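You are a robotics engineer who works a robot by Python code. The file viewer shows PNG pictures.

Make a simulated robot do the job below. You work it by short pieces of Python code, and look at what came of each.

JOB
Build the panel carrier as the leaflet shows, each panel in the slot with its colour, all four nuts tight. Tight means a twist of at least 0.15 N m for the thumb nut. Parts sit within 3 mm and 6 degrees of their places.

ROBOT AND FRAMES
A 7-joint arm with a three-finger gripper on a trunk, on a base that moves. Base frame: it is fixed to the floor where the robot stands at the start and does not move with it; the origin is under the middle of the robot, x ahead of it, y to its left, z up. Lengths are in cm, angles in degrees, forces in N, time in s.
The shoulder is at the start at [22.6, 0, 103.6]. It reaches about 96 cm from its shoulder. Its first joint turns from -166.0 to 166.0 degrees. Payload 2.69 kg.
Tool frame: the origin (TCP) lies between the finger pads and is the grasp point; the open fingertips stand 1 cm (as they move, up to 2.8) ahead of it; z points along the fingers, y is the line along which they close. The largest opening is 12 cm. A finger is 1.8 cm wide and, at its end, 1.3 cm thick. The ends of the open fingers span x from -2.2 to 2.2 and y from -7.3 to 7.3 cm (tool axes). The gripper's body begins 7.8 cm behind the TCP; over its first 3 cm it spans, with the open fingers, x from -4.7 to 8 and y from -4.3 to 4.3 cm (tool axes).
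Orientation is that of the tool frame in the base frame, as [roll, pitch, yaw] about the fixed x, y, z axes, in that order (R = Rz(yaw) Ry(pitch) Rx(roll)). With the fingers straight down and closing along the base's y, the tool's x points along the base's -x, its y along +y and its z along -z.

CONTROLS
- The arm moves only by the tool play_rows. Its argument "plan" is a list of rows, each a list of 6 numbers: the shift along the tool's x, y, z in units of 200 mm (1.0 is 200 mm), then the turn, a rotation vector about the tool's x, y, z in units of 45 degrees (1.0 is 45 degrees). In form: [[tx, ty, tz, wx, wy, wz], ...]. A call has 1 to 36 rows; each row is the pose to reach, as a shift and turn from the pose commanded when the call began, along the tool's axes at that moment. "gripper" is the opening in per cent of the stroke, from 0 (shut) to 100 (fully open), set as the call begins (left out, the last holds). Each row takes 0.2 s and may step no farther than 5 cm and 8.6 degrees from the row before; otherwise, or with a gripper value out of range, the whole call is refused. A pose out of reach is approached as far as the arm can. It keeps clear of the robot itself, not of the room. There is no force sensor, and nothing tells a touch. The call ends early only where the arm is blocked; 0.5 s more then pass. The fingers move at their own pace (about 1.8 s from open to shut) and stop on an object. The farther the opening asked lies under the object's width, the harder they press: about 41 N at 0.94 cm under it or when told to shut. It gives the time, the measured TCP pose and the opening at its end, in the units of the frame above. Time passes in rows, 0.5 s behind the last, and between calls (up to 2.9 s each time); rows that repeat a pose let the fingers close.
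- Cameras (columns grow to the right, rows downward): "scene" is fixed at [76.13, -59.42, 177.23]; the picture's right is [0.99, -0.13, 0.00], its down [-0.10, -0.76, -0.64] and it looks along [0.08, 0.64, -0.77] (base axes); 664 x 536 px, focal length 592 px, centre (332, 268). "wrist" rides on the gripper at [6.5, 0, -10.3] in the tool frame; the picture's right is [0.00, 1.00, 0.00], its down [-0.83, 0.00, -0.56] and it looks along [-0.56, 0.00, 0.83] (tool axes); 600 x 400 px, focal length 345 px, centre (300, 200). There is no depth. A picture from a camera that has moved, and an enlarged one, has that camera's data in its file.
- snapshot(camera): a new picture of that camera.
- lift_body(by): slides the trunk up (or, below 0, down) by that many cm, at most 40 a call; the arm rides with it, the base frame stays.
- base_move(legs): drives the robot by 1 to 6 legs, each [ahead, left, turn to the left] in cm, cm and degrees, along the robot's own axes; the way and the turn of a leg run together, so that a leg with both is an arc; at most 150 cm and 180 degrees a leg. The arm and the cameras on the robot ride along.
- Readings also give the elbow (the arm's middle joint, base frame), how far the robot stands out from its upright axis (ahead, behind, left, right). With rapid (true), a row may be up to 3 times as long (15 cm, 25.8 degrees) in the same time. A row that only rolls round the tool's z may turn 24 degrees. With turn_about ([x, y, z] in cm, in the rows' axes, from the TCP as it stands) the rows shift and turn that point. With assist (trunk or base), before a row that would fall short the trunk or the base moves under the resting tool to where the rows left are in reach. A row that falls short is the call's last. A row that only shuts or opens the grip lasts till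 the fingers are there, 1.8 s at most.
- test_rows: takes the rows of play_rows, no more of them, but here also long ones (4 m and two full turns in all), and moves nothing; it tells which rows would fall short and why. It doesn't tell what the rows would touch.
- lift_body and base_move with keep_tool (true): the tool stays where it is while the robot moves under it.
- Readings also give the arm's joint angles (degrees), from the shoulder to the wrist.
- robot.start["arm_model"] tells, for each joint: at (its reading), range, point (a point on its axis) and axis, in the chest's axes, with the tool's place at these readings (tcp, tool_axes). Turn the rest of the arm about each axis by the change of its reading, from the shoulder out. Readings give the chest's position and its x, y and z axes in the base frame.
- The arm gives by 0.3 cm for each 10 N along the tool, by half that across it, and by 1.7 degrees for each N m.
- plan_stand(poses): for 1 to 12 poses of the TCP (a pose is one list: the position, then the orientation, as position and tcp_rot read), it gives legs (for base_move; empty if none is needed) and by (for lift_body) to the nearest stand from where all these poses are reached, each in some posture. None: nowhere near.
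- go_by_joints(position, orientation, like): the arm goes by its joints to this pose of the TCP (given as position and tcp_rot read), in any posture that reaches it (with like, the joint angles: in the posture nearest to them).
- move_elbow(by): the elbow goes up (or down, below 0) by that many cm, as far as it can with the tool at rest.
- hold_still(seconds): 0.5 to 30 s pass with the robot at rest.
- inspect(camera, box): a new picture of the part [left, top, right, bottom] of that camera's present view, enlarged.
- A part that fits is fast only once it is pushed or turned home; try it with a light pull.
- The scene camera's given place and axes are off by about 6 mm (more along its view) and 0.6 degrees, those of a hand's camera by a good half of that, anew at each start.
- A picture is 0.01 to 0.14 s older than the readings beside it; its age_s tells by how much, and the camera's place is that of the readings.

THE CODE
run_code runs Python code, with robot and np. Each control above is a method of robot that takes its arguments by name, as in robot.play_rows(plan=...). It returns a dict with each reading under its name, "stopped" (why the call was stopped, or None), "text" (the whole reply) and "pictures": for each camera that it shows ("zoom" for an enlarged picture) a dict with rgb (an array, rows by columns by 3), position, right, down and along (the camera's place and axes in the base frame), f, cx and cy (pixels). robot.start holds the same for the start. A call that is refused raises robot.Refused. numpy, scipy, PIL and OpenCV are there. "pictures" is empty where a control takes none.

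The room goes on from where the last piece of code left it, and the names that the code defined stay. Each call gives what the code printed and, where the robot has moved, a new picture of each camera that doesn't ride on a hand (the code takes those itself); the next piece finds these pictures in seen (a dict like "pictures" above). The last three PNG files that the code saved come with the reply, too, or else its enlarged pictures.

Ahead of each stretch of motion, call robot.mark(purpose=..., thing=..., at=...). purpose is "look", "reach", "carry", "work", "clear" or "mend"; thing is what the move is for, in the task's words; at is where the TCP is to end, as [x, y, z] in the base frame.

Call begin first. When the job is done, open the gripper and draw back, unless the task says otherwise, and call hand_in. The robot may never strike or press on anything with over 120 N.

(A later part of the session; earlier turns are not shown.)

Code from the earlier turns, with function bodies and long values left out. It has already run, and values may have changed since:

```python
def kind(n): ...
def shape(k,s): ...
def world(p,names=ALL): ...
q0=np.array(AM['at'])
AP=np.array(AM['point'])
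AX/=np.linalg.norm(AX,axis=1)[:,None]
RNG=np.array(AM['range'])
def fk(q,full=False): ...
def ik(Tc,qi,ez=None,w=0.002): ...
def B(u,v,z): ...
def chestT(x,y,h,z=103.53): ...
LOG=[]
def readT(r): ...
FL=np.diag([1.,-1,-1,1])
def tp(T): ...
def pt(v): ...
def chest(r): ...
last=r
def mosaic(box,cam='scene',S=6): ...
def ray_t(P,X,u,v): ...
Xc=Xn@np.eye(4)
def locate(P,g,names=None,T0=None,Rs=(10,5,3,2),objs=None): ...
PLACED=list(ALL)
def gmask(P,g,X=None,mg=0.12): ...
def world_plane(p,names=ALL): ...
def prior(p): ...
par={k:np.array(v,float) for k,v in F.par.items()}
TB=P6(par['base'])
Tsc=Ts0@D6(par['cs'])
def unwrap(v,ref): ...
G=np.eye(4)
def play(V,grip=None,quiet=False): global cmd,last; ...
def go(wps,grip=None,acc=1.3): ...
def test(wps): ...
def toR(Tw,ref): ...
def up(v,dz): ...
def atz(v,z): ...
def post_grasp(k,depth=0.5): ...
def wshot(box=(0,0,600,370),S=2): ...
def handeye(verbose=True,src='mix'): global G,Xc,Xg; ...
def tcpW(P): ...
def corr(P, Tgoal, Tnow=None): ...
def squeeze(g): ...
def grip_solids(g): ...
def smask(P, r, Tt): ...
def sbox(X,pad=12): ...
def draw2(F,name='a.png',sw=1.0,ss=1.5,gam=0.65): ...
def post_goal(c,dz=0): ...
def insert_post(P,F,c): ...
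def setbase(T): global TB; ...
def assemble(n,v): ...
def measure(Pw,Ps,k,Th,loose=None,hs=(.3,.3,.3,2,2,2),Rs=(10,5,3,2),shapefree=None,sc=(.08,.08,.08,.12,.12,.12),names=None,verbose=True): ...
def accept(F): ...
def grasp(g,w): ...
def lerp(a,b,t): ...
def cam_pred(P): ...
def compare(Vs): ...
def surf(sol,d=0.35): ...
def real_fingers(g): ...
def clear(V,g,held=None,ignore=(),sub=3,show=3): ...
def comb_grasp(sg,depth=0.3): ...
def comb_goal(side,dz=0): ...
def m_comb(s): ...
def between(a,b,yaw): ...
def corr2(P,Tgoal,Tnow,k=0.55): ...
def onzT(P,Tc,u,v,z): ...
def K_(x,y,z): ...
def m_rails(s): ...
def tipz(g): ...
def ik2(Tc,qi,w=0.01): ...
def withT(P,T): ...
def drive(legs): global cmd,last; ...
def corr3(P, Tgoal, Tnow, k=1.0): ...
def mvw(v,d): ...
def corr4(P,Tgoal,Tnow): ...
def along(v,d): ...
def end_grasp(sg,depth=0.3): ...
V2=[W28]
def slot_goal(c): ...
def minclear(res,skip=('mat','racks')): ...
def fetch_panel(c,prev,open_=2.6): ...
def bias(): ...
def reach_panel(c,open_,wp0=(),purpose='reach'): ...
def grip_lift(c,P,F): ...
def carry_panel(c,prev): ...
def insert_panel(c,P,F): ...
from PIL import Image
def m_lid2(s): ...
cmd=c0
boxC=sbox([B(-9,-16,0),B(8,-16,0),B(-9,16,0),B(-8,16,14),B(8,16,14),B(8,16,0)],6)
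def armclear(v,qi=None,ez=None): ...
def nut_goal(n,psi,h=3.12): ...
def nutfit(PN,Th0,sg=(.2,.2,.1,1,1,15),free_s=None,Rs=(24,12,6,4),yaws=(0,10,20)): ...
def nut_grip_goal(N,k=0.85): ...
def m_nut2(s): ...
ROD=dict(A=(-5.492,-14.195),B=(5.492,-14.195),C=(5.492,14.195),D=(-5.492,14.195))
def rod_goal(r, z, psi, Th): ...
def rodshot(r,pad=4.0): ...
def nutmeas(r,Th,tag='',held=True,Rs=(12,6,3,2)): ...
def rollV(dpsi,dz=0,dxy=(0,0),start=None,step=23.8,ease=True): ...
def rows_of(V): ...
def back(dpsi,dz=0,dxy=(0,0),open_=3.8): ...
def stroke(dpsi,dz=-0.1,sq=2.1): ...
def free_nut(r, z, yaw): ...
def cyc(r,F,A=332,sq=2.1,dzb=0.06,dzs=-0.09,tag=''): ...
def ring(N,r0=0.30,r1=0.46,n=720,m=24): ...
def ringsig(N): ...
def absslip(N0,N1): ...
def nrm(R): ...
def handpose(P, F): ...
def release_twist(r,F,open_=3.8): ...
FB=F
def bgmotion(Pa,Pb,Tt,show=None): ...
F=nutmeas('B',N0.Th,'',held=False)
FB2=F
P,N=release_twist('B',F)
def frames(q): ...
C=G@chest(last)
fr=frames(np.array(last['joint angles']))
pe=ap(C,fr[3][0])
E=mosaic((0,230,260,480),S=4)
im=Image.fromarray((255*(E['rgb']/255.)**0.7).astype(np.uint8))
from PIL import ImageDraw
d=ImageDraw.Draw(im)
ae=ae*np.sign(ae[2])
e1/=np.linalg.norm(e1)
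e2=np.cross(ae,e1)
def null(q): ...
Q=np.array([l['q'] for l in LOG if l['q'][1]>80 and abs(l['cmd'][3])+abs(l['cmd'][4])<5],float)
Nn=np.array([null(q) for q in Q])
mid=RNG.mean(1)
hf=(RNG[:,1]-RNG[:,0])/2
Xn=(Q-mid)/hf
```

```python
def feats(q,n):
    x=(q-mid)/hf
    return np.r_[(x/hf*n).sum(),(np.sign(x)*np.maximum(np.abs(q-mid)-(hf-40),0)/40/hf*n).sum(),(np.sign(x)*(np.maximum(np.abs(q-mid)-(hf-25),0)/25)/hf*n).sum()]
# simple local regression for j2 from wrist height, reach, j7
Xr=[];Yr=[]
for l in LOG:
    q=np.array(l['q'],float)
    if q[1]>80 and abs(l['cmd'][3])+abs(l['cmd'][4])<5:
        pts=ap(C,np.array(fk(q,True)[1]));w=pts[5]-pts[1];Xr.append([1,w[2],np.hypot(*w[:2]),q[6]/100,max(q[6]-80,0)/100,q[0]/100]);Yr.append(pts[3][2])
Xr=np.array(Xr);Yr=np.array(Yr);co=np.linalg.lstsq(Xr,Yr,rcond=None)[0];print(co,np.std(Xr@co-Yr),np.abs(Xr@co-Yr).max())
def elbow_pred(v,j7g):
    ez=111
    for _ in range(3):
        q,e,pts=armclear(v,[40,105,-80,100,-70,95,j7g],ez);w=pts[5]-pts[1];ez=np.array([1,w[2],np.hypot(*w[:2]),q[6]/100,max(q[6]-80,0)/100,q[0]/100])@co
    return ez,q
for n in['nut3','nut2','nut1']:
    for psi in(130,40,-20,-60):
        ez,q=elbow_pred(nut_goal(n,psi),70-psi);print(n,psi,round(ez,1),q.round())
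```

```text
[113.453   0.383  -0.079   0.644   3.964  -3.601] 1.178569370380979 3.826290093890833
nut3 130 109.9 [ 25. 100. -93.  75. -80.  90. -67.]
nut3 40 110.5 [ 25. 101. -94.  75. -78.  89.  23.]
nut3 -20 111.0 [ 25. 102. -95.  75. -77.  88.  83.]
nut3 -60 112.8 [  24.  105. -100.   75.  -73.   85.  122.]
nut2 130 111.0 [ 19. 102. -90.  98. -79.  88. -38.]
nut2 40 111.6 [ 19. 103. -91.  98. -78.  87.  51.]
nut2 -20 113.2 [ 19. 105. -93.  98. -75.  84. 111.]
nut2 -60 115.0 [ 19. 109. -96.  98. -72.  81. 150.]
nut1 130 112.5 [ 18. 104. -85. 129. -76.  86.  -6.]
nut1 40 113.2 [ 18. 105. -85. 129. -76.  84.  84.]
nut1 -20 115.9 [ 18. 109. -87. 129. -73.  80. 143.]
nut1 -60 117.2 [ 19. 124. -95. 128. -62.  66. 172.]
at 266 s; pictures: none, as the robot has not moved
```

```python
_nutfit1=nutfit
def nutfit(PN,Th0,sg=(.2,.2,.1,1,1,15),free_s=None,Rs=(24,12,6,4),yaws=(0,10,20)):
    sg=list(sg);sg[3]=min(sg[3],0.7);sg[4]=min(sg[4],0.7)
    best=_nutfit1(PN,Th0,sg,free_s,Rs,yaws)
    if best.q>0.4:
        v=best.v.copy()
        for dx in(0.05,-0.05,0.0):
            for dz in(0,0.1):
                T=FL@P6([v[0]+dx,v[1],v[2]+dz,0,0.5,v[5]]);Fx=_nutfit1(PN,T,sg,free_s,(5,4,3),(0,))
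                if Fx.q<best.q:best=Fx
    return best
def reach_nut(n,psi,rise=3.2,zc=None,via=None):
    g=nut_goal(n,psi)-bias();t1=up(cmd,rise+1.0);t1[5]+=8
    m=lerp(t1,g,0.6) if via is None else via
    if via is None:m[2]=zc or 100
    a=up(g,5.5);a[5]-=8*np.sign(g[5]-cmd[5])
    wp=[(up(cmd,1.6),2.0,0),(t1,3.5,1.6),(m,4.4,5),(a,4.0,2.5),(up(g,0.4),2.0,0)]
    res=clear(route(cmd,wp),3.8);return g,wp,res
g,wp,res=reach_nut('nut3',22);test(wp);assert minclear(res)>0.3
robot.mark(purpose='reach',thing='thumb nut',at=list(g[:3]))
go(wp)
def look_nut(n):
    P=wshot();PN=wshot((225,60,375,200),6);Tt=cam_pred(P)@inv(Xc)
    N=nutfit(PN,inv(Tt)@P6(par[n]),sg=(.25,.25,.1,.3,.3,15),yaws=(0,),Rs=(40,24,12,6,4));print(N.v,N.q,'expected',toP6(FL@inv(Tt)@P6(par[n])))
    ims=[overlay(P,cam_pred(P),world(par,PLACED),gam=0.6,scale=0.8),N.draw(0,scale=0.7,gam=0.5)]
    out=Image.new('RGB',(sum(i.width for i in ims),max(i.height for i in ims)));x=0
    for i in ims:out.paste(i,(x,0));x+=i.width
    out.save('l.png');return N
N=look_nut('nut3')
```

```text
clearance: [(('hand', 'nut4'), 0.4, 0), (('hand', 'nut3'), 0.51, 23), (('hand', 'lid'), 0.72, 0), (('hand', 'mat'), 0.78, 23), (('hand', 'base'), 1.19, 0), (('hand', 'postB'), 1.56, 0)] rows 24
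24 every row is in reach
rows 24 t 270.9 cmd [93.336 35.371 87.501  0.07   0.022 22.172] err [ 0.084 -0.101 -0.061 -0.239  0.125  0.228] gap 3.8 q [24.6, 96.8, -87.6, 74.8, -83.9, 94.2, 41.2] elb [74.3, 4.86, 108.11]
[  0.002  -0.03   -3.482  -0.015   0.466 -17.868] 0.2926529683737907 expected [  0.008   0.008  -3.52   -0.049  -0.164 -17.729]
at 271 s; pictures: scene, l.png
```

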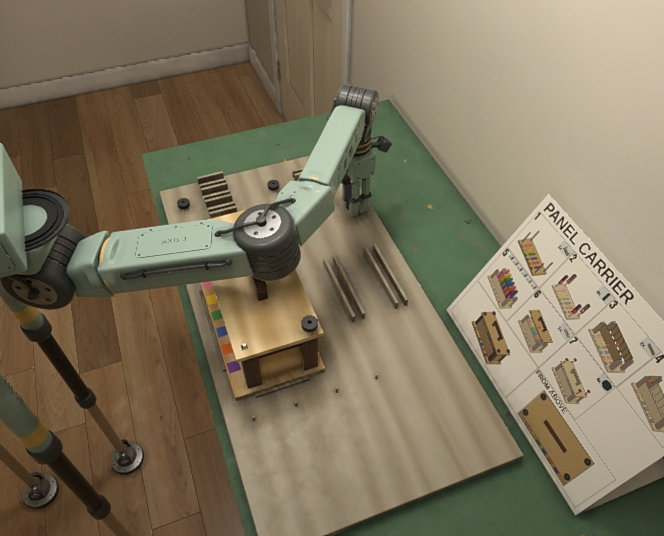

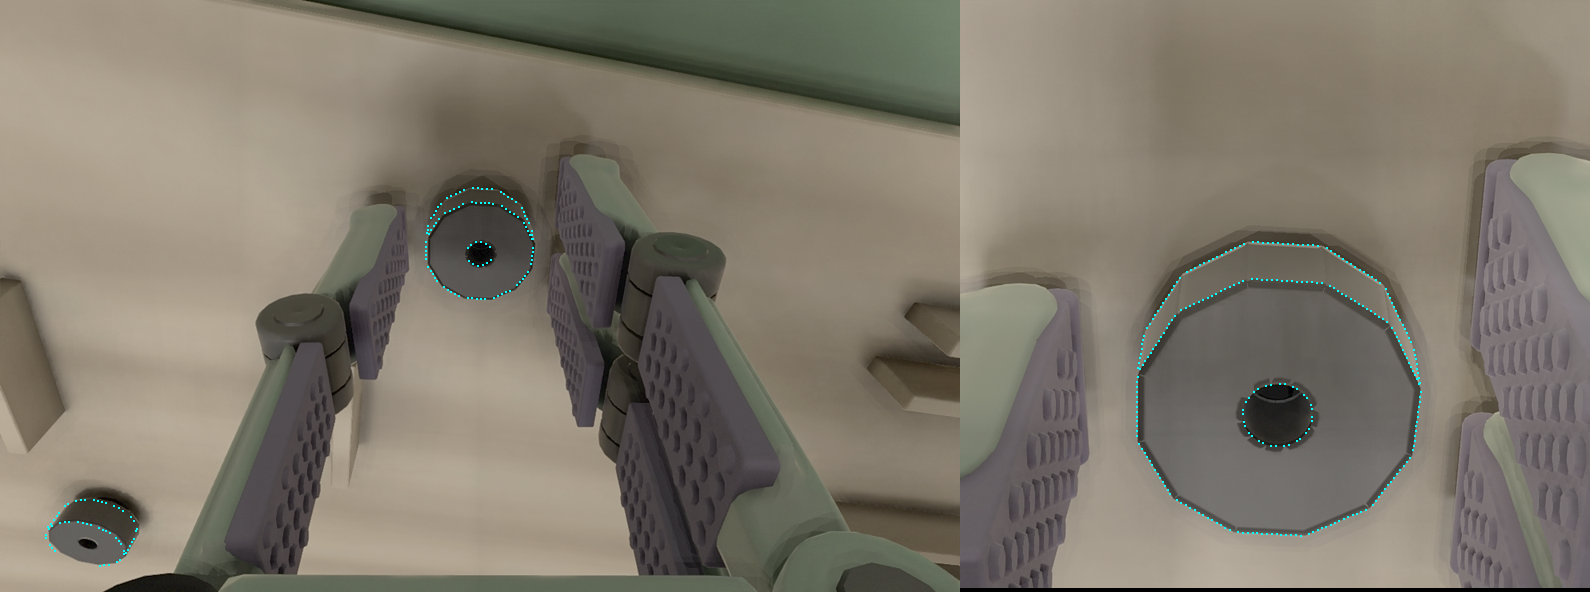

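```python
Z=wshot((10,290,110,370),6)
overlay(Z,cam_pred(Z),{'n':(P6(par['nut2']),shape('nut',par['s_nut']))},scale=2,gam=0.45,step=25).save('w1.png')
S=mosaic(boxC);overlay(S,Tsc,world(par,PLACED),gam=0.7,step=12).save('s1.png')
```

```text
at 271 s; pictures: w1.png, s1.png
```

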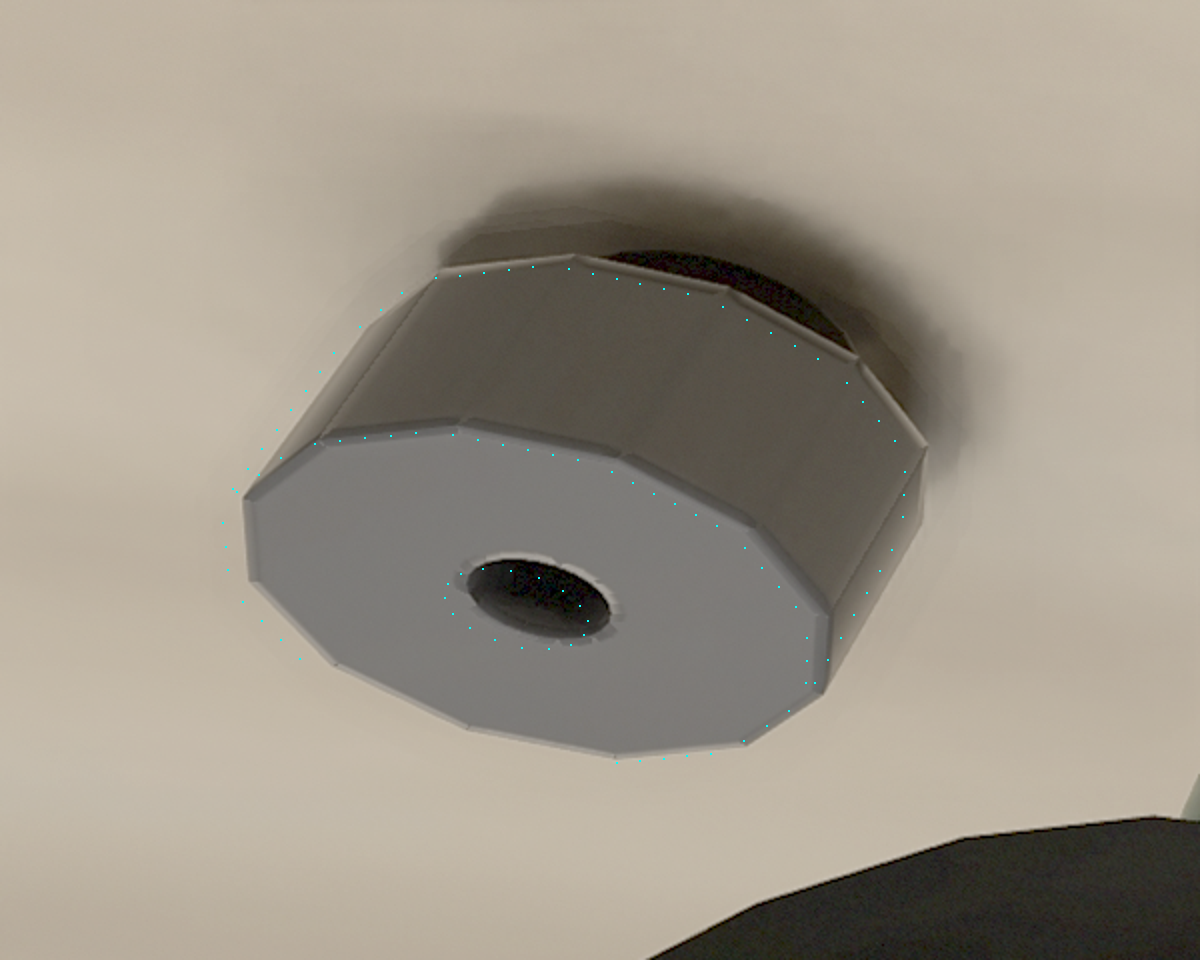

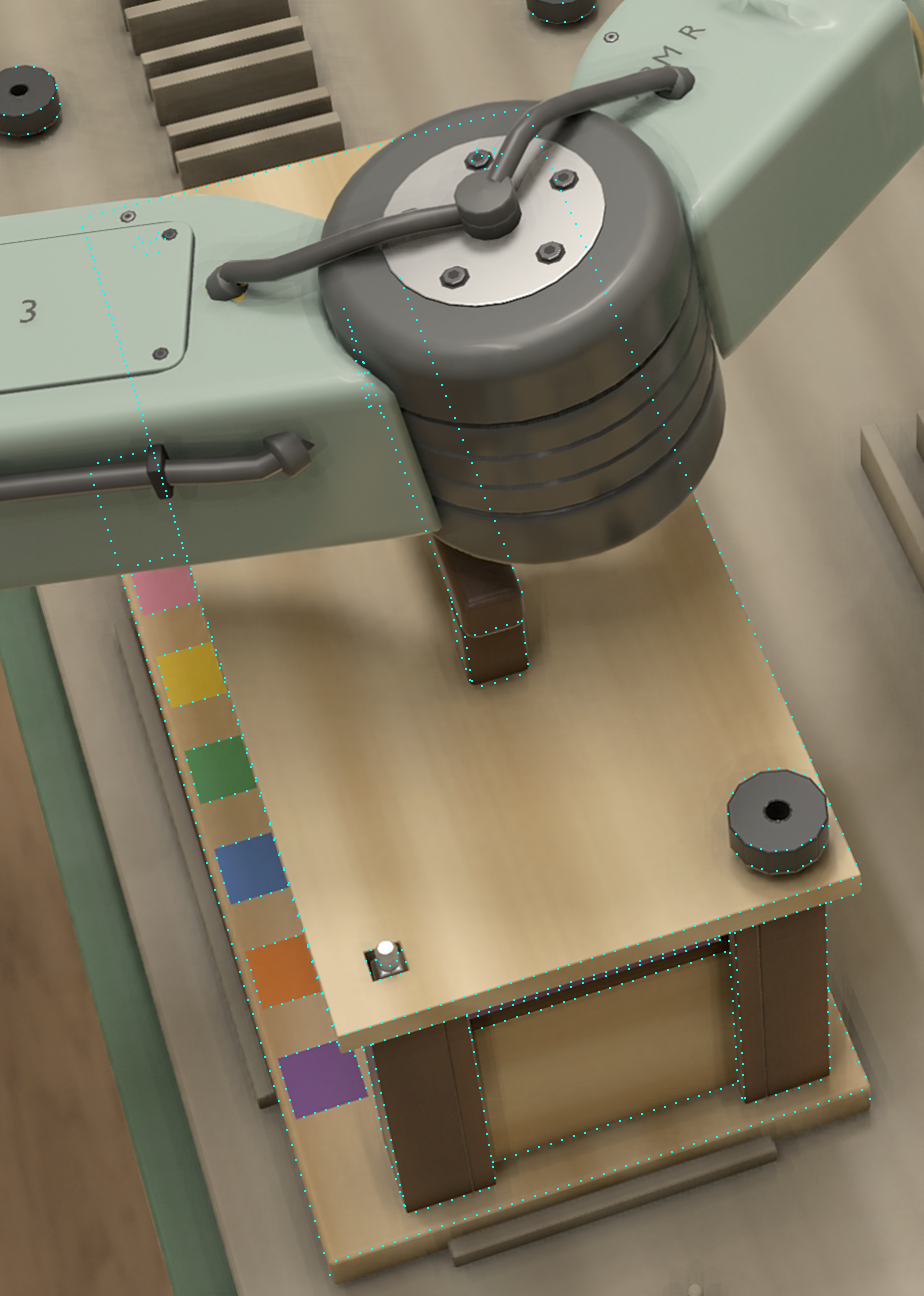

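```python
def grip_nut(n,N,h=3.08):
    Tn=FL@T_([0.02,0,-h]);d=(pt(cmd)[:3,:3]@(N.Th[:3,3]-Tn[:3,3]));g=cmd.copy();g[:2]+=0.85*d[:2];g[2]+=d[2]
    play([g,g],grip=1.2);PLACED.remove(n)
    PN=wshot((225,60,375,200),6)
    N2=nutfit(PN,Tn@D6([0,0,0,0,0,N.v[5]]),sg=(.2,.2,.15,1.5,1.5,15),yaws=(0,));print('gripped',N2.v,N2.q)
    N2.draw(0,scale=0.7,gam=0.5).save('g.png');return N2
N2=grip_nut('nut3',N);Thn=N2.Th
pre=toR(rod_goal('A',12.6,205,Thn),205)-bias()-np.array([0.08,0,0,0,0,0]);print(pre,armclear(pre,[104,101,-69,128,-68,97,-160],113)[0])
via=toR(pt([*B(9,-1.5,16.7+3.1),0,0,150]),150);via[3:5]=pre[3:5]
w1=up(cmd,6.5);w1[5]+=10
wp=[(up(cmd,1.2),1.5,0),(w1,3.6,3.0),(via,4.4,5),(up(pre,2.3),3.8,1.4),(pre,1.2,0)]
res=clear(route(cmd,wp),2.68,('nut',Thn));r=test(wp)
```

```text
rows 2 t 271.4 cmd [93.331 35.342 87.099  0.07   0.022 22.172] err [ 0.029 -0.032  0.251 -0.108  0.071  0.328] gap 2.68 q [24.7, 96.6, -87.7, 74.9, -84.1, 94.0, 41.2] elb [74.38, 4.93, 108.16]
gripped [  0.03   -0.071  -3.279   0.363   0.244 -18.044] 0.34361619561845513
[ 69.007  -6.757 101.21    0.07    0.022 205.172] [ 104.291  102.167  -60.46   123.96   -62.351  106.368 -165.265]
clearance: [(('held', 'mat'), 0.53, 0), (('hand', 'mat'), 0.58, 0), (('hand', 'lid'), 0.81, 22), (('held', 'lid'), 0.99, 22), (('held', 'base'), 1.34, 28), (('hand', 'base'), 1.46, 28)] rows 29
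29 every row is in reach
at 271 s; pictures: scene, g.png
```

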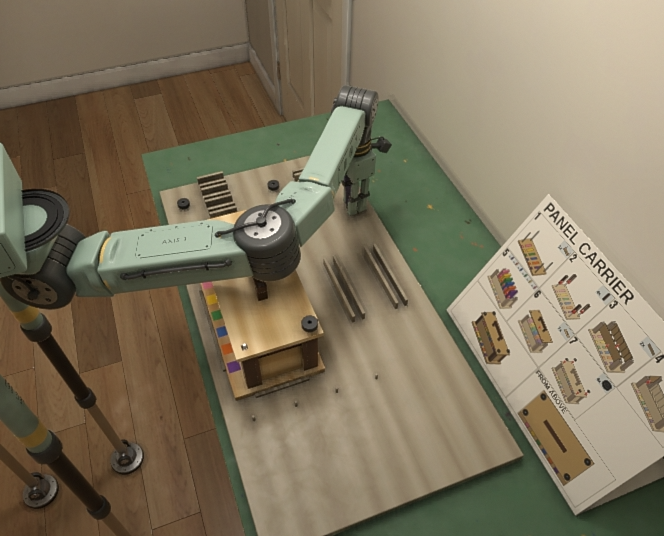

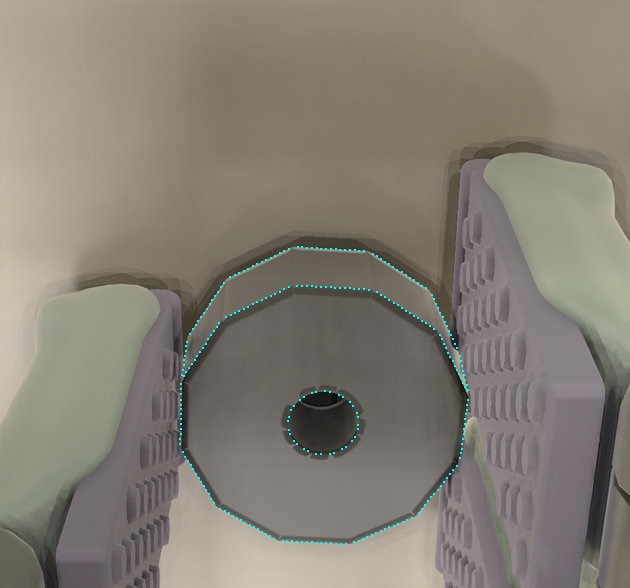

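```python
C=G@chest(last);fr=frames(np.array(last['joint angles']))
pe=ap(C,fr[3][0]);ae=C[:3,:3]@fr[3][1];ae=ae*np.sign(ae[2]);print(pe,ae)
E=mosaic((200,190,330,320),S=6)
im=Image.fromarray((255*(E['rgb']/255.)**0.6).astype(np.uint8));d=ImageDraw.Draw(im)
e1=np.cross(ae,[1,0,0]);e1/=np.linalg.norm(e1);e2=np.cross(ae,e1)
for h,col in[(4,'red'),(0,'yellow'),(-4,'cyan'),(-7,'blue')]:
    a=np.radians(np.arange(0,360,4));X=pe+h*ae+5.3*(np.cos(a)[:,None]*e1+np.sin(a)[:,None]*e2);u,_=prj(Kof(E),Tsc,X);print(h,X[:,2].min())
    for x,y in u:d.ellipse([x-1.2,y-1.2,x+1.2,y+1.2],fill=col)
im.resize((1170,1170),Image.BICUBIC).save('s1.png')
```

```text
[ 74.792   4.86  108.017] [-0.12  -0.016  0.993]
4 111.34438528206645
0 107.37396217627465
-4 103.40353907048284
-7 100.42572174113899
at 271 s; pictures: s1.png
```

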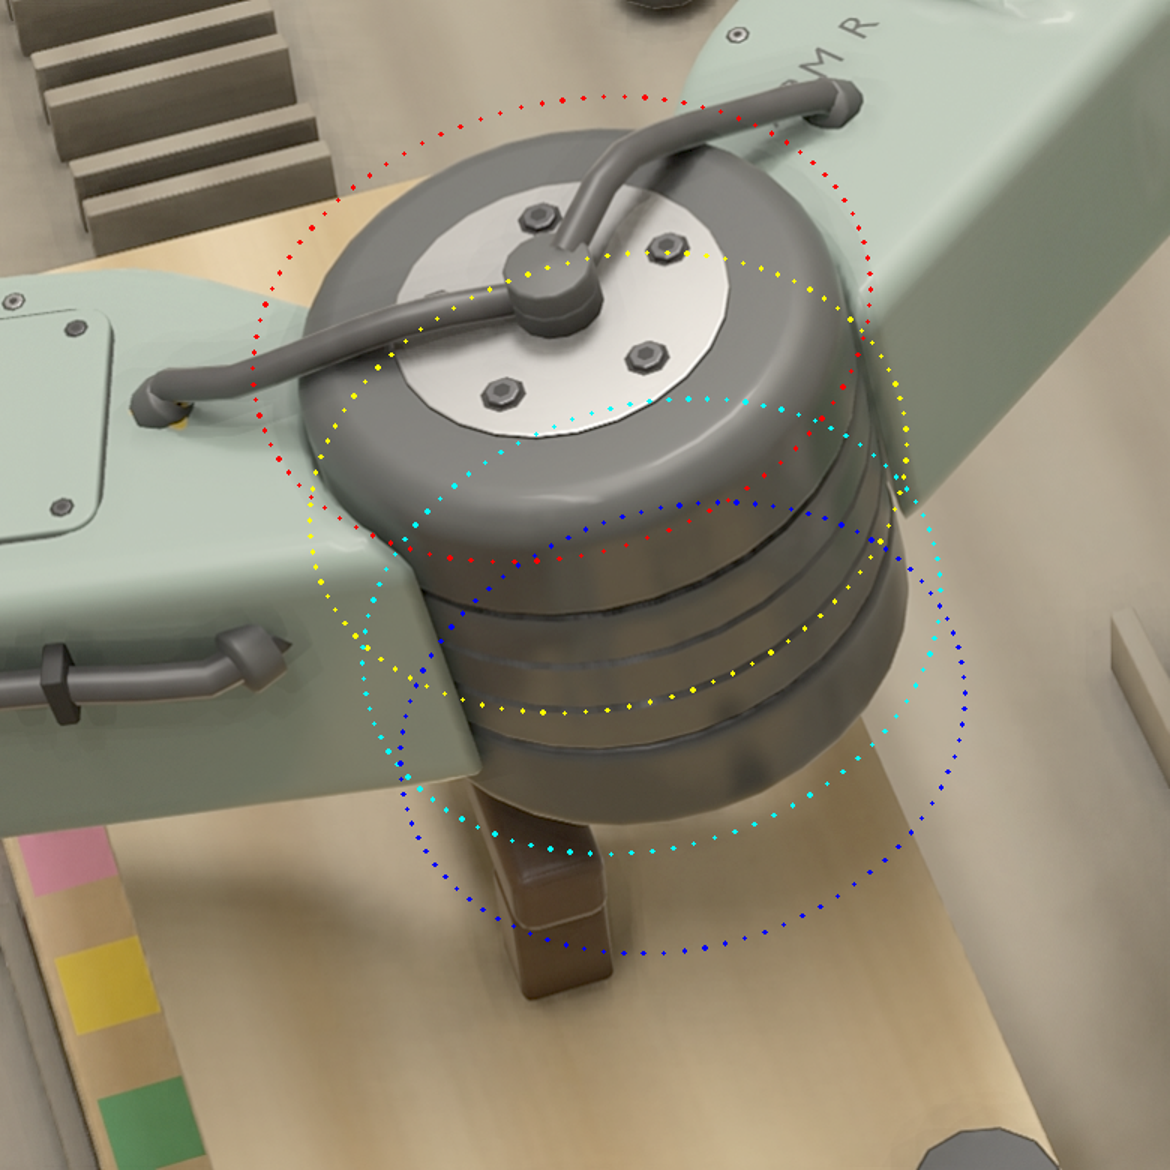

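```python
via=toR(pt([*B(8.5,-5.5,16.2+3.28),0,0,155]),155);via[3:5]=pre[3:5]
wp=[(up(cmd,1.2),1.5,0),(w1,3.6,3.0),(via,4.4,5),(up(pre,2.8),3.8,1.6),(pre,1.2,0)]
res=clear(route(cmd,wp),2.68,('nut',Thn));assert minclear(res)>1.1
robot.mark(purpose='carry',thing='thumb nut',at=list(up(pre,-0.95)[:3]))
go(wp);assert last['finger_gap']>2.4
F=nutmeas('A',Thn)
```

```text
clearance: [(('held', 'mat'), 0.53, 0), (('hand', 'mat'), 0.58, 0), (('hand', 'lid'), 1.09, 21), (('held', 'base'), 1.34, 28), (('hand', 'base'), 1.46, 28), (('held', 'lid'), 1.75, 21)] rows 29
Traceback (most recent call last):
  File "code134", line 3, in <module>
    res=clear(route(cmd,wp),2.68,('nut',Thn));assert minclear(res)>1.1
                                                     ^^^^^^^^^^^^^^^^^
AssertionError
at 271 s; pictures: none, as the robot has not moved
```

```python
via=toR(pt([*B(8.5,-7.5,16.2+3.28),0,0,158]),158);via[3:5]=pre[3:5]
wp=[(up(cmd,1.2),1.5,0),(w1,3.6,3.0),(via,4.4,4.5),(up(pre,2.8),3.8,1.6),(pre,1.2,0)]
res=clear(route(cmd,wp),2.68,('nut',Thn));assert minclear(res)>1.1
robot.mark(purpose='carry',thing='thumb nut',at=list(up(pre,-0.95)[:3]))
go(wp);assert last['finger_gap']>2.4
F=nutmeas('A',Thn)
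```

```text
clearance: [(('held', 'mat'), 0.53, 0), (('hand', 'mat'), 0.58, 0), (('held', 'base'), 1.34, 28), (('hand', 'lid'), 1.37, 21), (('hand', 'base'), 1.46, 28), (('held', 'lid'), 1.89, 28)] rows 29
rows 29 t 277.6 cmd [ 69.007  -6.757 101.21    0.07    0.022 205.172] err [-0.087 -0.233 -0.09  -0.251 -0.106 -0.072] gap 2.68 q [104.1, 101.4, -60.1, 124.3, -63.0, 106.9, -164.8] elb [40.89, -26.55, 112.52]
in hand [  0.015  -0.076  -3.281   0.335   0.347 -18.323] q 0.38
nut in board [ -5.526 -14.28   12.61   -0.583  -0.563 173.756] off rod [-0.034 -0.085] base [71.72   8.456 12.772] lid [ -0.012   0.05   10.354 179.923]
tcp-cmd [ 0.08  -0.039 -0.036 -0.317 -0.316 -0.162] sd [0.024 0.021 0.029 0.073 0.096 0.104]
at 278 s; pictures: scene, n.png
```

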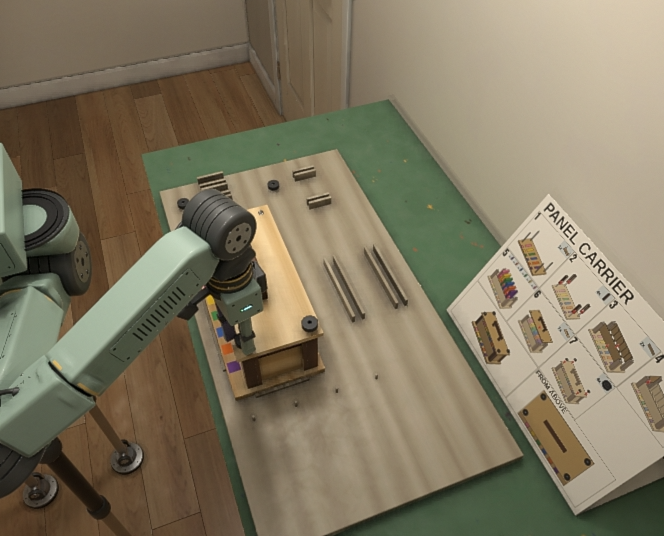

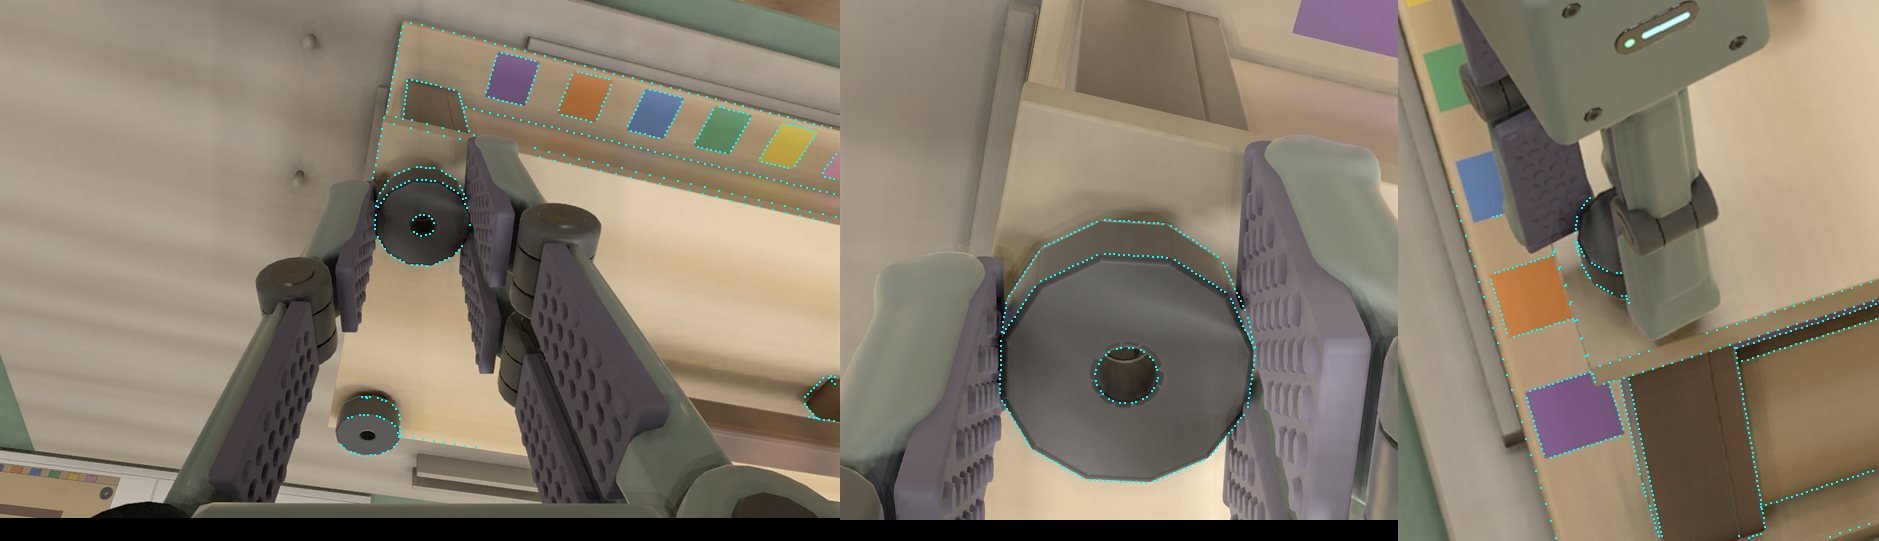

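```python
def set_nut(r,F):
    accept(F);V2.append(F.P);Th=F.Th
    g=corr2(F.P,rod_goal(r,11.63,cmd[5],Th),F.Tt,0.75);g[3:]=cmd[3:];print(g-cmd)
    go([(up(g,0.75),0.3,0.03),(g,0.3,0)],acc=0.5)
    return nutmeas(r,Th,'0')
def first_stroke(r,F,A=328):
    robot.mark(purpose='work',thing='thumb nut',at=list(up(cmd,-0.3)[:3]))
    N0=F.N;play(rollV(-A,-0.03))
    F=nutmeas(r,F.Th,'1');print('slip',absslip(N0,F.N));return F
F=set_nut('A',F);z0=F.v[2]
if z0<11.92 and np.abs(F.v[:2]-ROD['A']).max()<0.1:
    F=first_stroke('A',F);print(z0,'->',F.v[2])
```

```text
[ 0.037  0.059 -0.978  0.     0.     0.   ]
rows 4 t 278.8 cmd [ 69.044  -6.698 100.232   0.07    0.022 205.172] err [-0.054 -0.142  0.138  0.021  0.021  0.028] gap 2.68 q [104.0, 100.7, -61.0, 124.9, -63.7, 106.5, -164.7] elb [41.16, -26.98, 111.92]
in hand [  0.025  -0.08   -3.267   0.122   0.556 -18.092] q 0.39
nut in board [ -5.536 -14.2    11.867  -0.156  -0.643 173.988] off rod [-0.044 -0.005] base [71.729  8.453 12.811] lid [ -0.008   0.047  10.356 179.922]
tcp-cmd [ 0.055 -0.034  0.185 -0.175 -0.2   -0.071] sd [0.024 0.021 0.025 0.07  0.095 0.106]
rows 15 t 282.2 cmd [  69.044   -6.698  100.202    0.07     0.022 -122.828] err [ 0.026 -0.092  0.108 -0.123 -0.106  0.428] gap 2.65 q [109.7, 111.7, -66.0, 125.0, -58.6, 95.6, 157.0] elb [38.29, -24.63, 118.51]
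in hand [  0.033  -0.086  -3.259  -0.067   0.643 -17.782] q 0.34
nut in board [  -5.498  -14.201   11.688    0.373   -0.379 -153.293] off rod [-0.006 -0.006] base [71.742  8.449 12.773] lid [ -0.014   0.053  10.355 179.915]
tcp-cmd [ 0.137  0.016  0.025 -0.158 -0.07   0.299] sd [0.021 0.022 0.039 0.102 0.09  0.133]
slip [(np.float64(0.3098085388667151), np.float32(0.9622723)), (np.float64(90.30980853886672), np.float32(0.6000961)), (np.float64(270.3098085388667), np.float32(0.5653824))]
11.866773160103932 -> 11.688064398548065
at 282 s; pictures: scene, n0.png, n1.png
```

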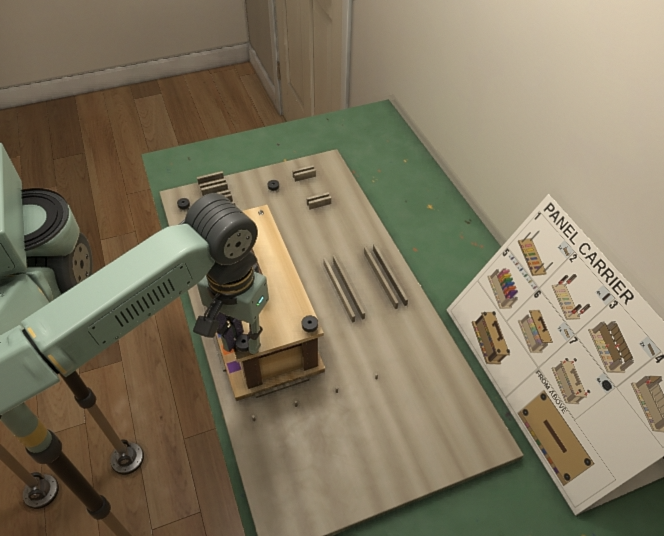

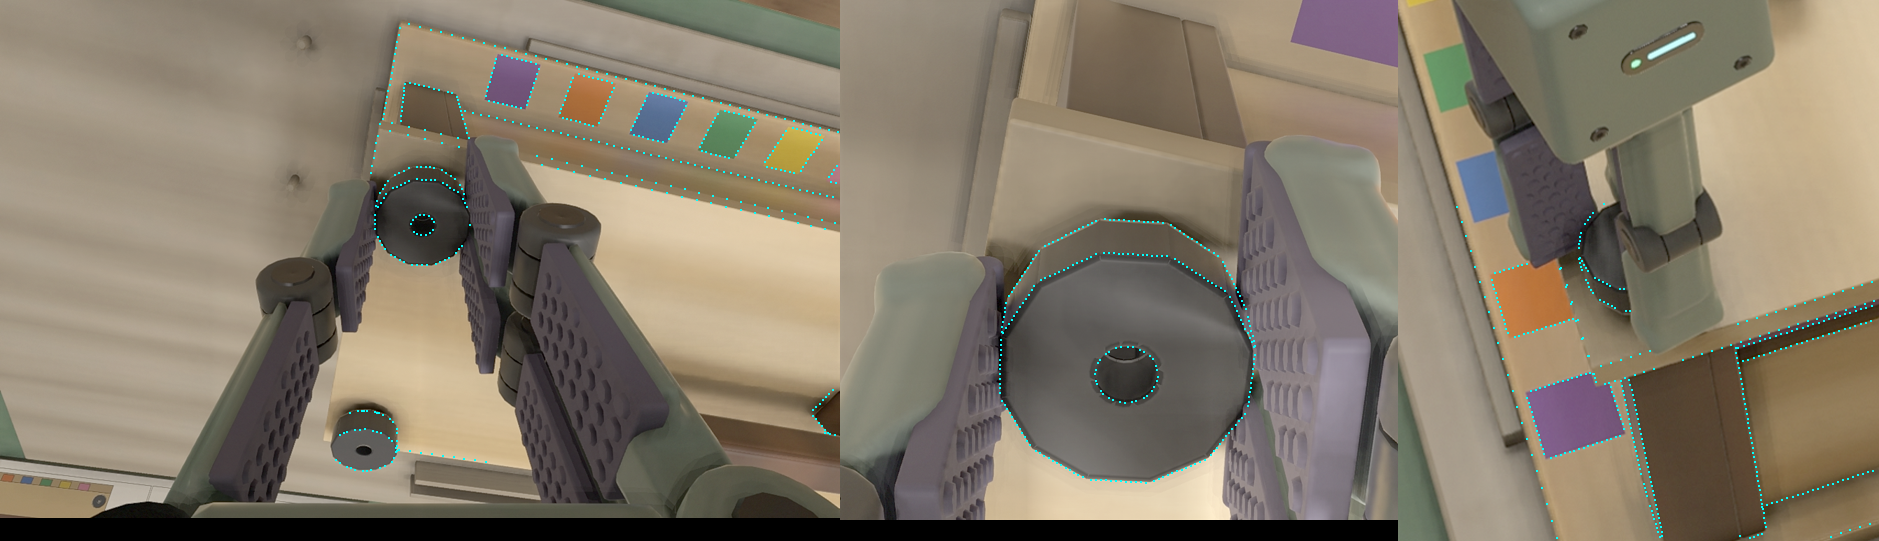

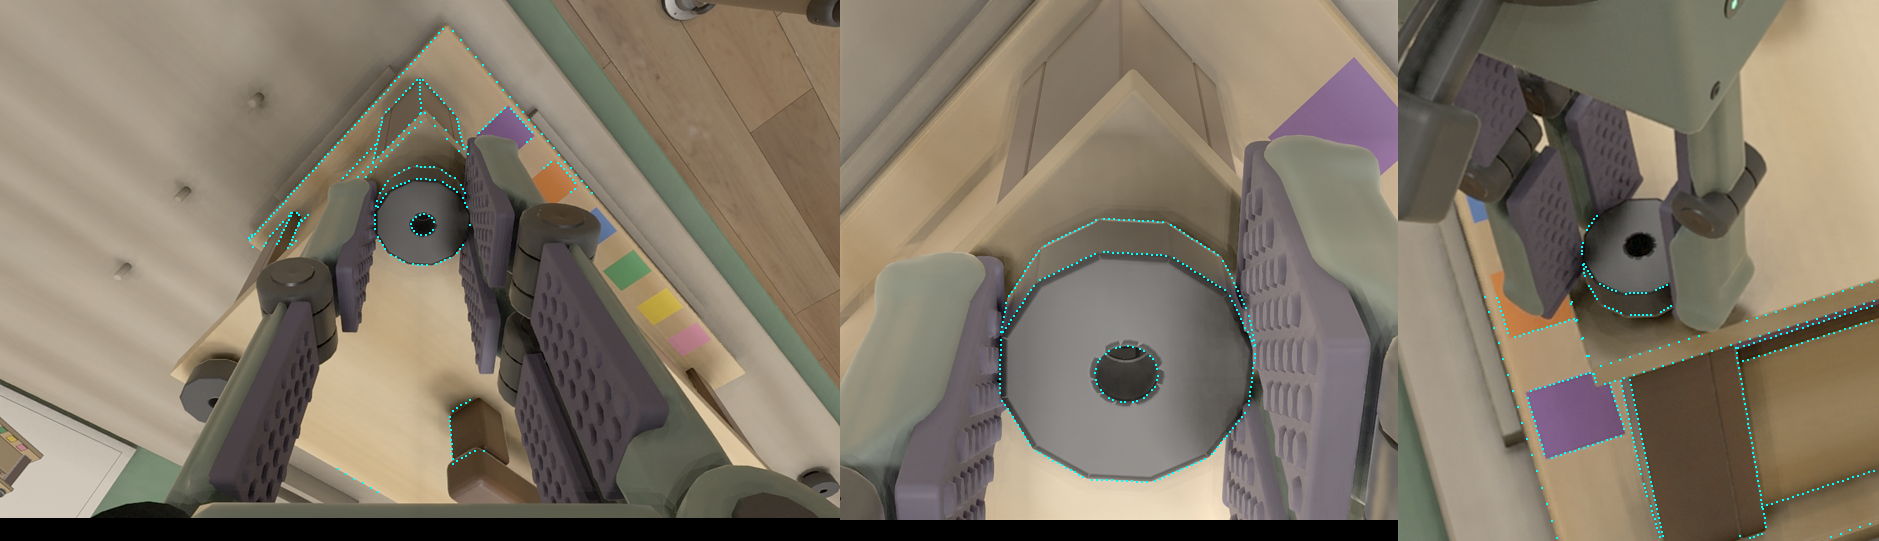

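```python
def cyc(r,F,A=330,Ab=None,sq=1.2,tag='',h=3.05,extra=None):
    Ab=A if Ab is None else Ab
    zc=F.v[2]+h+85.36
    back(Ab,np.clip(zc-cmd[2],-0.15,0.15))
    P=wshot((225,60,375,200),6);T0=free_nut(r,F.v[2],F.v[5])
    N0=nutfit(P,T0,sg=(.2,.2,.2,1.5,1.5,15),yaws=(0,),Rs=(30,16,8,4,3))
    print('  before',N0.v,round(N0.q,2))
    if extra:extra()
    stroke(A,-0.09*A/330,sq)
    F=nutmeas(r,N0.Th,tag);F.N0=N0;a=absslip(N0,F.N);F.slip=(a[0][0]+10)%360-10
    print('  >>> z',round(F.v[2],3),'slip',round(F.slip,1),'match',[round(float(x[1]),2) for x in a]);return F
def sideB():
    u,_=prj((345.1,300,200),cam_pred(dict(r=last,cmd=cmd,**robot.snapshot(camera='wrist')['pictures']['wrist'])),np.array([B(*ROD['B'],11.9)]));u=u[0]
    Z=wshot((u[0]-40,u[1]-33,u[0]+40,u[1]+33),6);Image.fromarray((255*(Z['rgb']/255.)**0.45).astype(np.uint8)).resize((960,792),Image.BICUBIC).save('side.png')
tot=328
for i in range(3):
    F=cyc('A',F,330,Ab=328 if i==0 else 330,tag='',extra=sideB if i==0 else None);tot+=330-F.slip
    if abs(F.slip)>5 or np.abs(F.v[:2]-ROD['A']).max()>0.15:break
print(tot)
```

```text
rows 16 t 286.3 cmd [ 69.044  -6.698 100.098   0.07    0.022 205.172] err [-0.024 -0.102 -0.008  0.196 -0.117  0.028] gap 3.85 q [104.2, 100.2, -61.4, 125.1, -64.0, 106.2, -164.8] elb [40.94, -26.35, 111.94]
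  before [ 0.068 -0.087 -3.046  0.222  0.4   14.385] 0.29
rows 16 t 290.6 cmd [  69.044   -6.698  100.008    0.07     0.022 -124.828] err [-0.024 -0.182 -0.028  0.012 -0.079 -0.172] gap 2.66 q [109.1, 110.0, -65.9, 125.4, -59.6, 96.5, 160.4] elb [38.01, -24.78, 117.33]
in hand [ 0.1   -0.035 -2.999  0.028  0.52  14.653] q 0.32
nut in board [  -5.503  -14.191   11.589    0.424   -0.433 -123.308] off rod [-0.011  0.004] base [71.741  8.446 12.782] lid [ -0.019   0.057  10.354 179.912]
tcp-cmd [ 0.127  0.088 -0.14   0.062 -0.079 -0.126] sd [0.02  0.021 0.037 0.1   0.089 0.121]
  >>> z 11.589 slip 0.3 match [0.95, 0.58, 0.53]
rows 16 t 294.8 cmd [ 69.044  -6.698  99.999   0.07    0.022 205.172] err [ 0.076 -0.242 -0.059  0.154 -0.027  0.128] gap 3.8 q [105.2, 102.0, -62.5, 125.3, -63.4, 104.2, -165.7] elb [40.23, -26.41, 113.11]
  before [ 0.058 -0.074 -2.988  0.173  0.471 44.993] 0.3
rows 16 t 299.1 cmd [  69.044   -6.698   99.909    0.07     0.022 -124.828] err [-0.024 -0.082 -0.259  0.151 -0.054 -0.172] gap 2.67 q [109.4, 110.3, -66.1, 125.5, -59.5, 95.9, 160.1] elb [37.87, -25.0, 117.84]
in hand [ 0.075 -0.045 -2.934  0.039  0.462 45.448] q 0.36
nut in board [ -5.502 -14.19   11.498   0.46   -0.442 -92.579] off rod [-0.01   0.005] base [71.738  8.444 12.798] lid [ -0.017   0.056  10.354 179.916]
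tcp-cmd [ 0.123  0.057 -0.198  0.153 -0.103 -0.169] sd [0.021 0.021 0.038 0.101 0.089 0.121]
  >>> z 11.498 slip 0.5 match [0.96, 0.49, 0.46]
rows 16 t 303.2 cmd [ 69.044  -6.698  99.908   0.07    0.022 205.172] err [ 0.066 -0.002 -0.148  0.154 -0.026  0.328] gap 3.8 q [105.2, 102.4, -62.8, 125.3, -63.3, 103.8, -166.1] elb [40.38, -26.48, 113.19]
  before [ 0.158 -0.093 -2.972  0.136  0.63  74.593] 0.32
rows 16 t 307.5 cmd [  69.044   -6.698   99.818    0.07     0.022 -124.828] err [ 0.126 -0.052 -0.068  0.094 -0.136  0.028] gap 2.64 q [109.4, 110.6, -66.3, 125.5, -59.5, 95.6, 159.9] elb [38.21, -24.77, 117.89]
in hand [ 0.159 -0.087 -3.     0.003  0.501 75.718] q 0.34
nut in board [ -5.501 -14.189  11.403   0.447  -0.457 -62.066] off rod [-0.009  0.006] base [71.746  8.442 12.783] lid [ -0.017   0.058  10.354 179.921]
tcp-cmd [ 0.208  0.104 -0.134  0.102 -0.13   0.054] sd [0.021 0.021 0.038 0.1   0.089 0.123]
  >>> z 11.403 slip 1.1 match [0.97, 0.46, 0.46]
1316.1518558410305
at 307 s; pictures: scene, side.png, n.png
```

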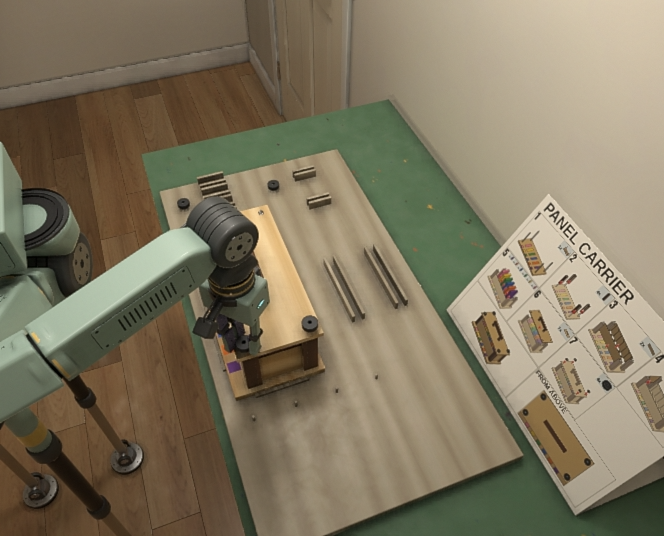

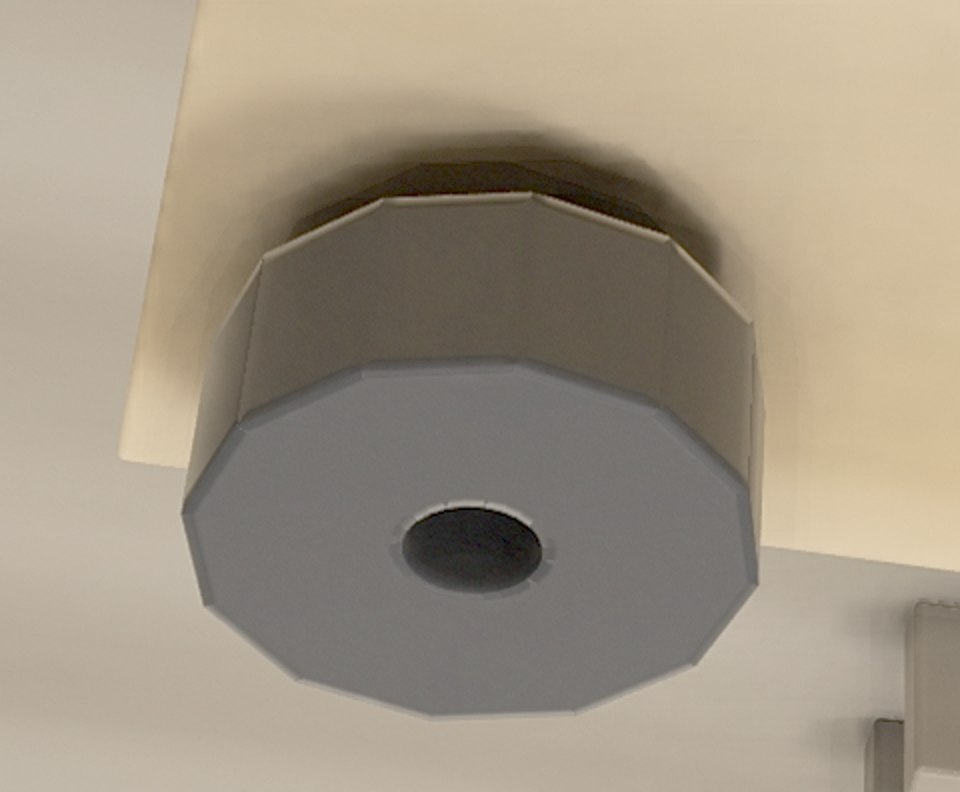

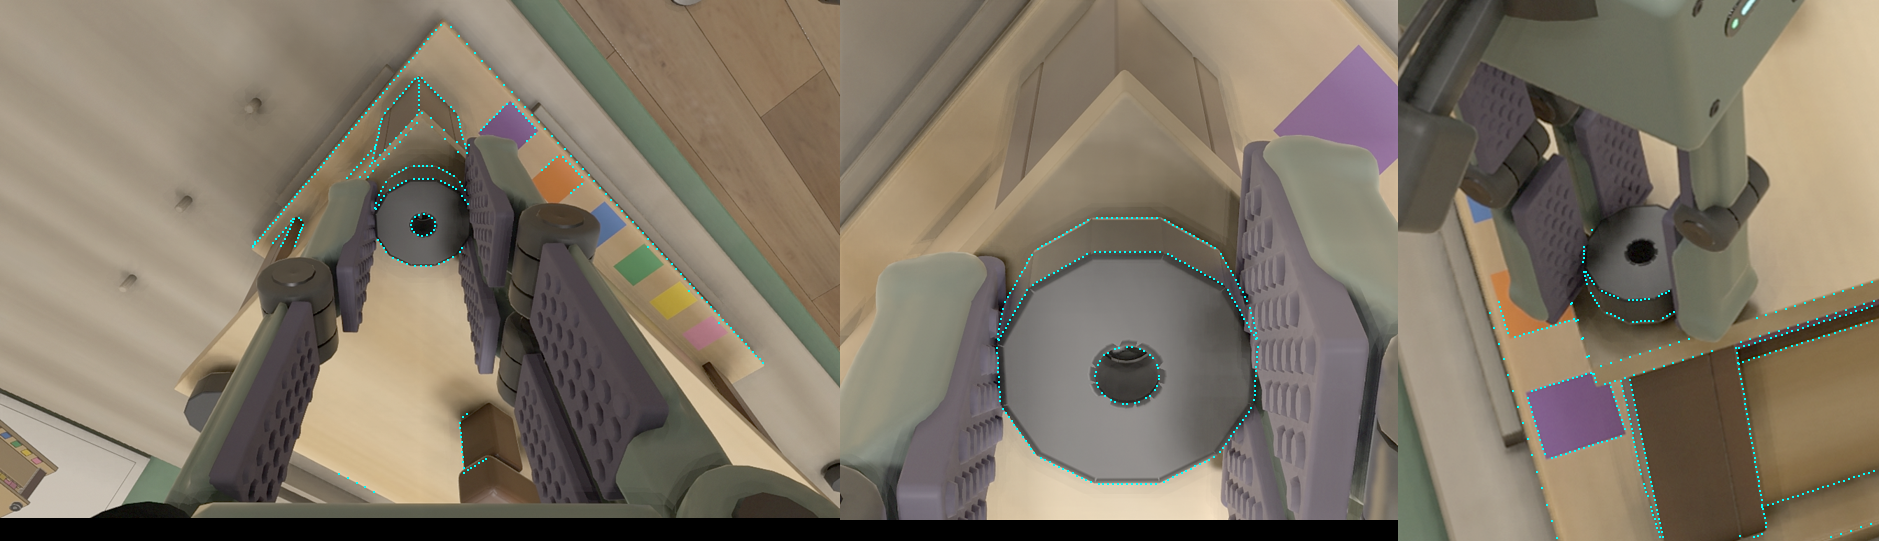

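```python
F=cyc('A',F,228,Ab=330,tag='',h=3.1);print(last['tcp_rot'],cmd[5])
```

```text
rows 16 t 311.3 cmd [ 69.044  -6.698  99.863   0.07    0.022 205.172] err [ 0.096 -0.072 -0.063 -0.127 -0.602  0.127] gap 3.8 q [104.3, 100.2, -61.7, 125.7, -64.7, 105.8, -164.8] elb [41.33, -26.2, 111.67]
  before [  0.126  -0.111  -3.052  -0.135   0.386 105.382] 0.32
rows 12 t 314.8 cmd [ 69.044  -6.698  99.801   0.07    0.022 -22.828] err [ 0.056 -0.082 -0.181  0.007 -0.374  1.529] gap 2.62 q [109.1, 109.9, -65.8, 125.7, -60.0, 96.3, 57.0] elb [38.52, -24.92, 117.41]
in hand [  0.249  -0.097  -2.636  -0.036   0.486 113.838] q 0.95
nut in board [ -5.275 -14.43   11.672   0.197   0.187  79.359] off rod [ 0.217 -0.235] base [71.736  8.456 12.688] lid [ -0.011   0.051  10.355 179.91 ]
tcp-cmd [ 0.095  0.04  -0.244 -0.054 -0.249  1.273] sd [0.032 0.026 0.036 0.125 0.124 0.151]
  >>> z 11.672 slip 278.5 match [0.16, 0.1, 0.08]
[-179.8, -0.3, -21.3] -22.828132108013705
at 315 s; pictures: scene, n.png
```

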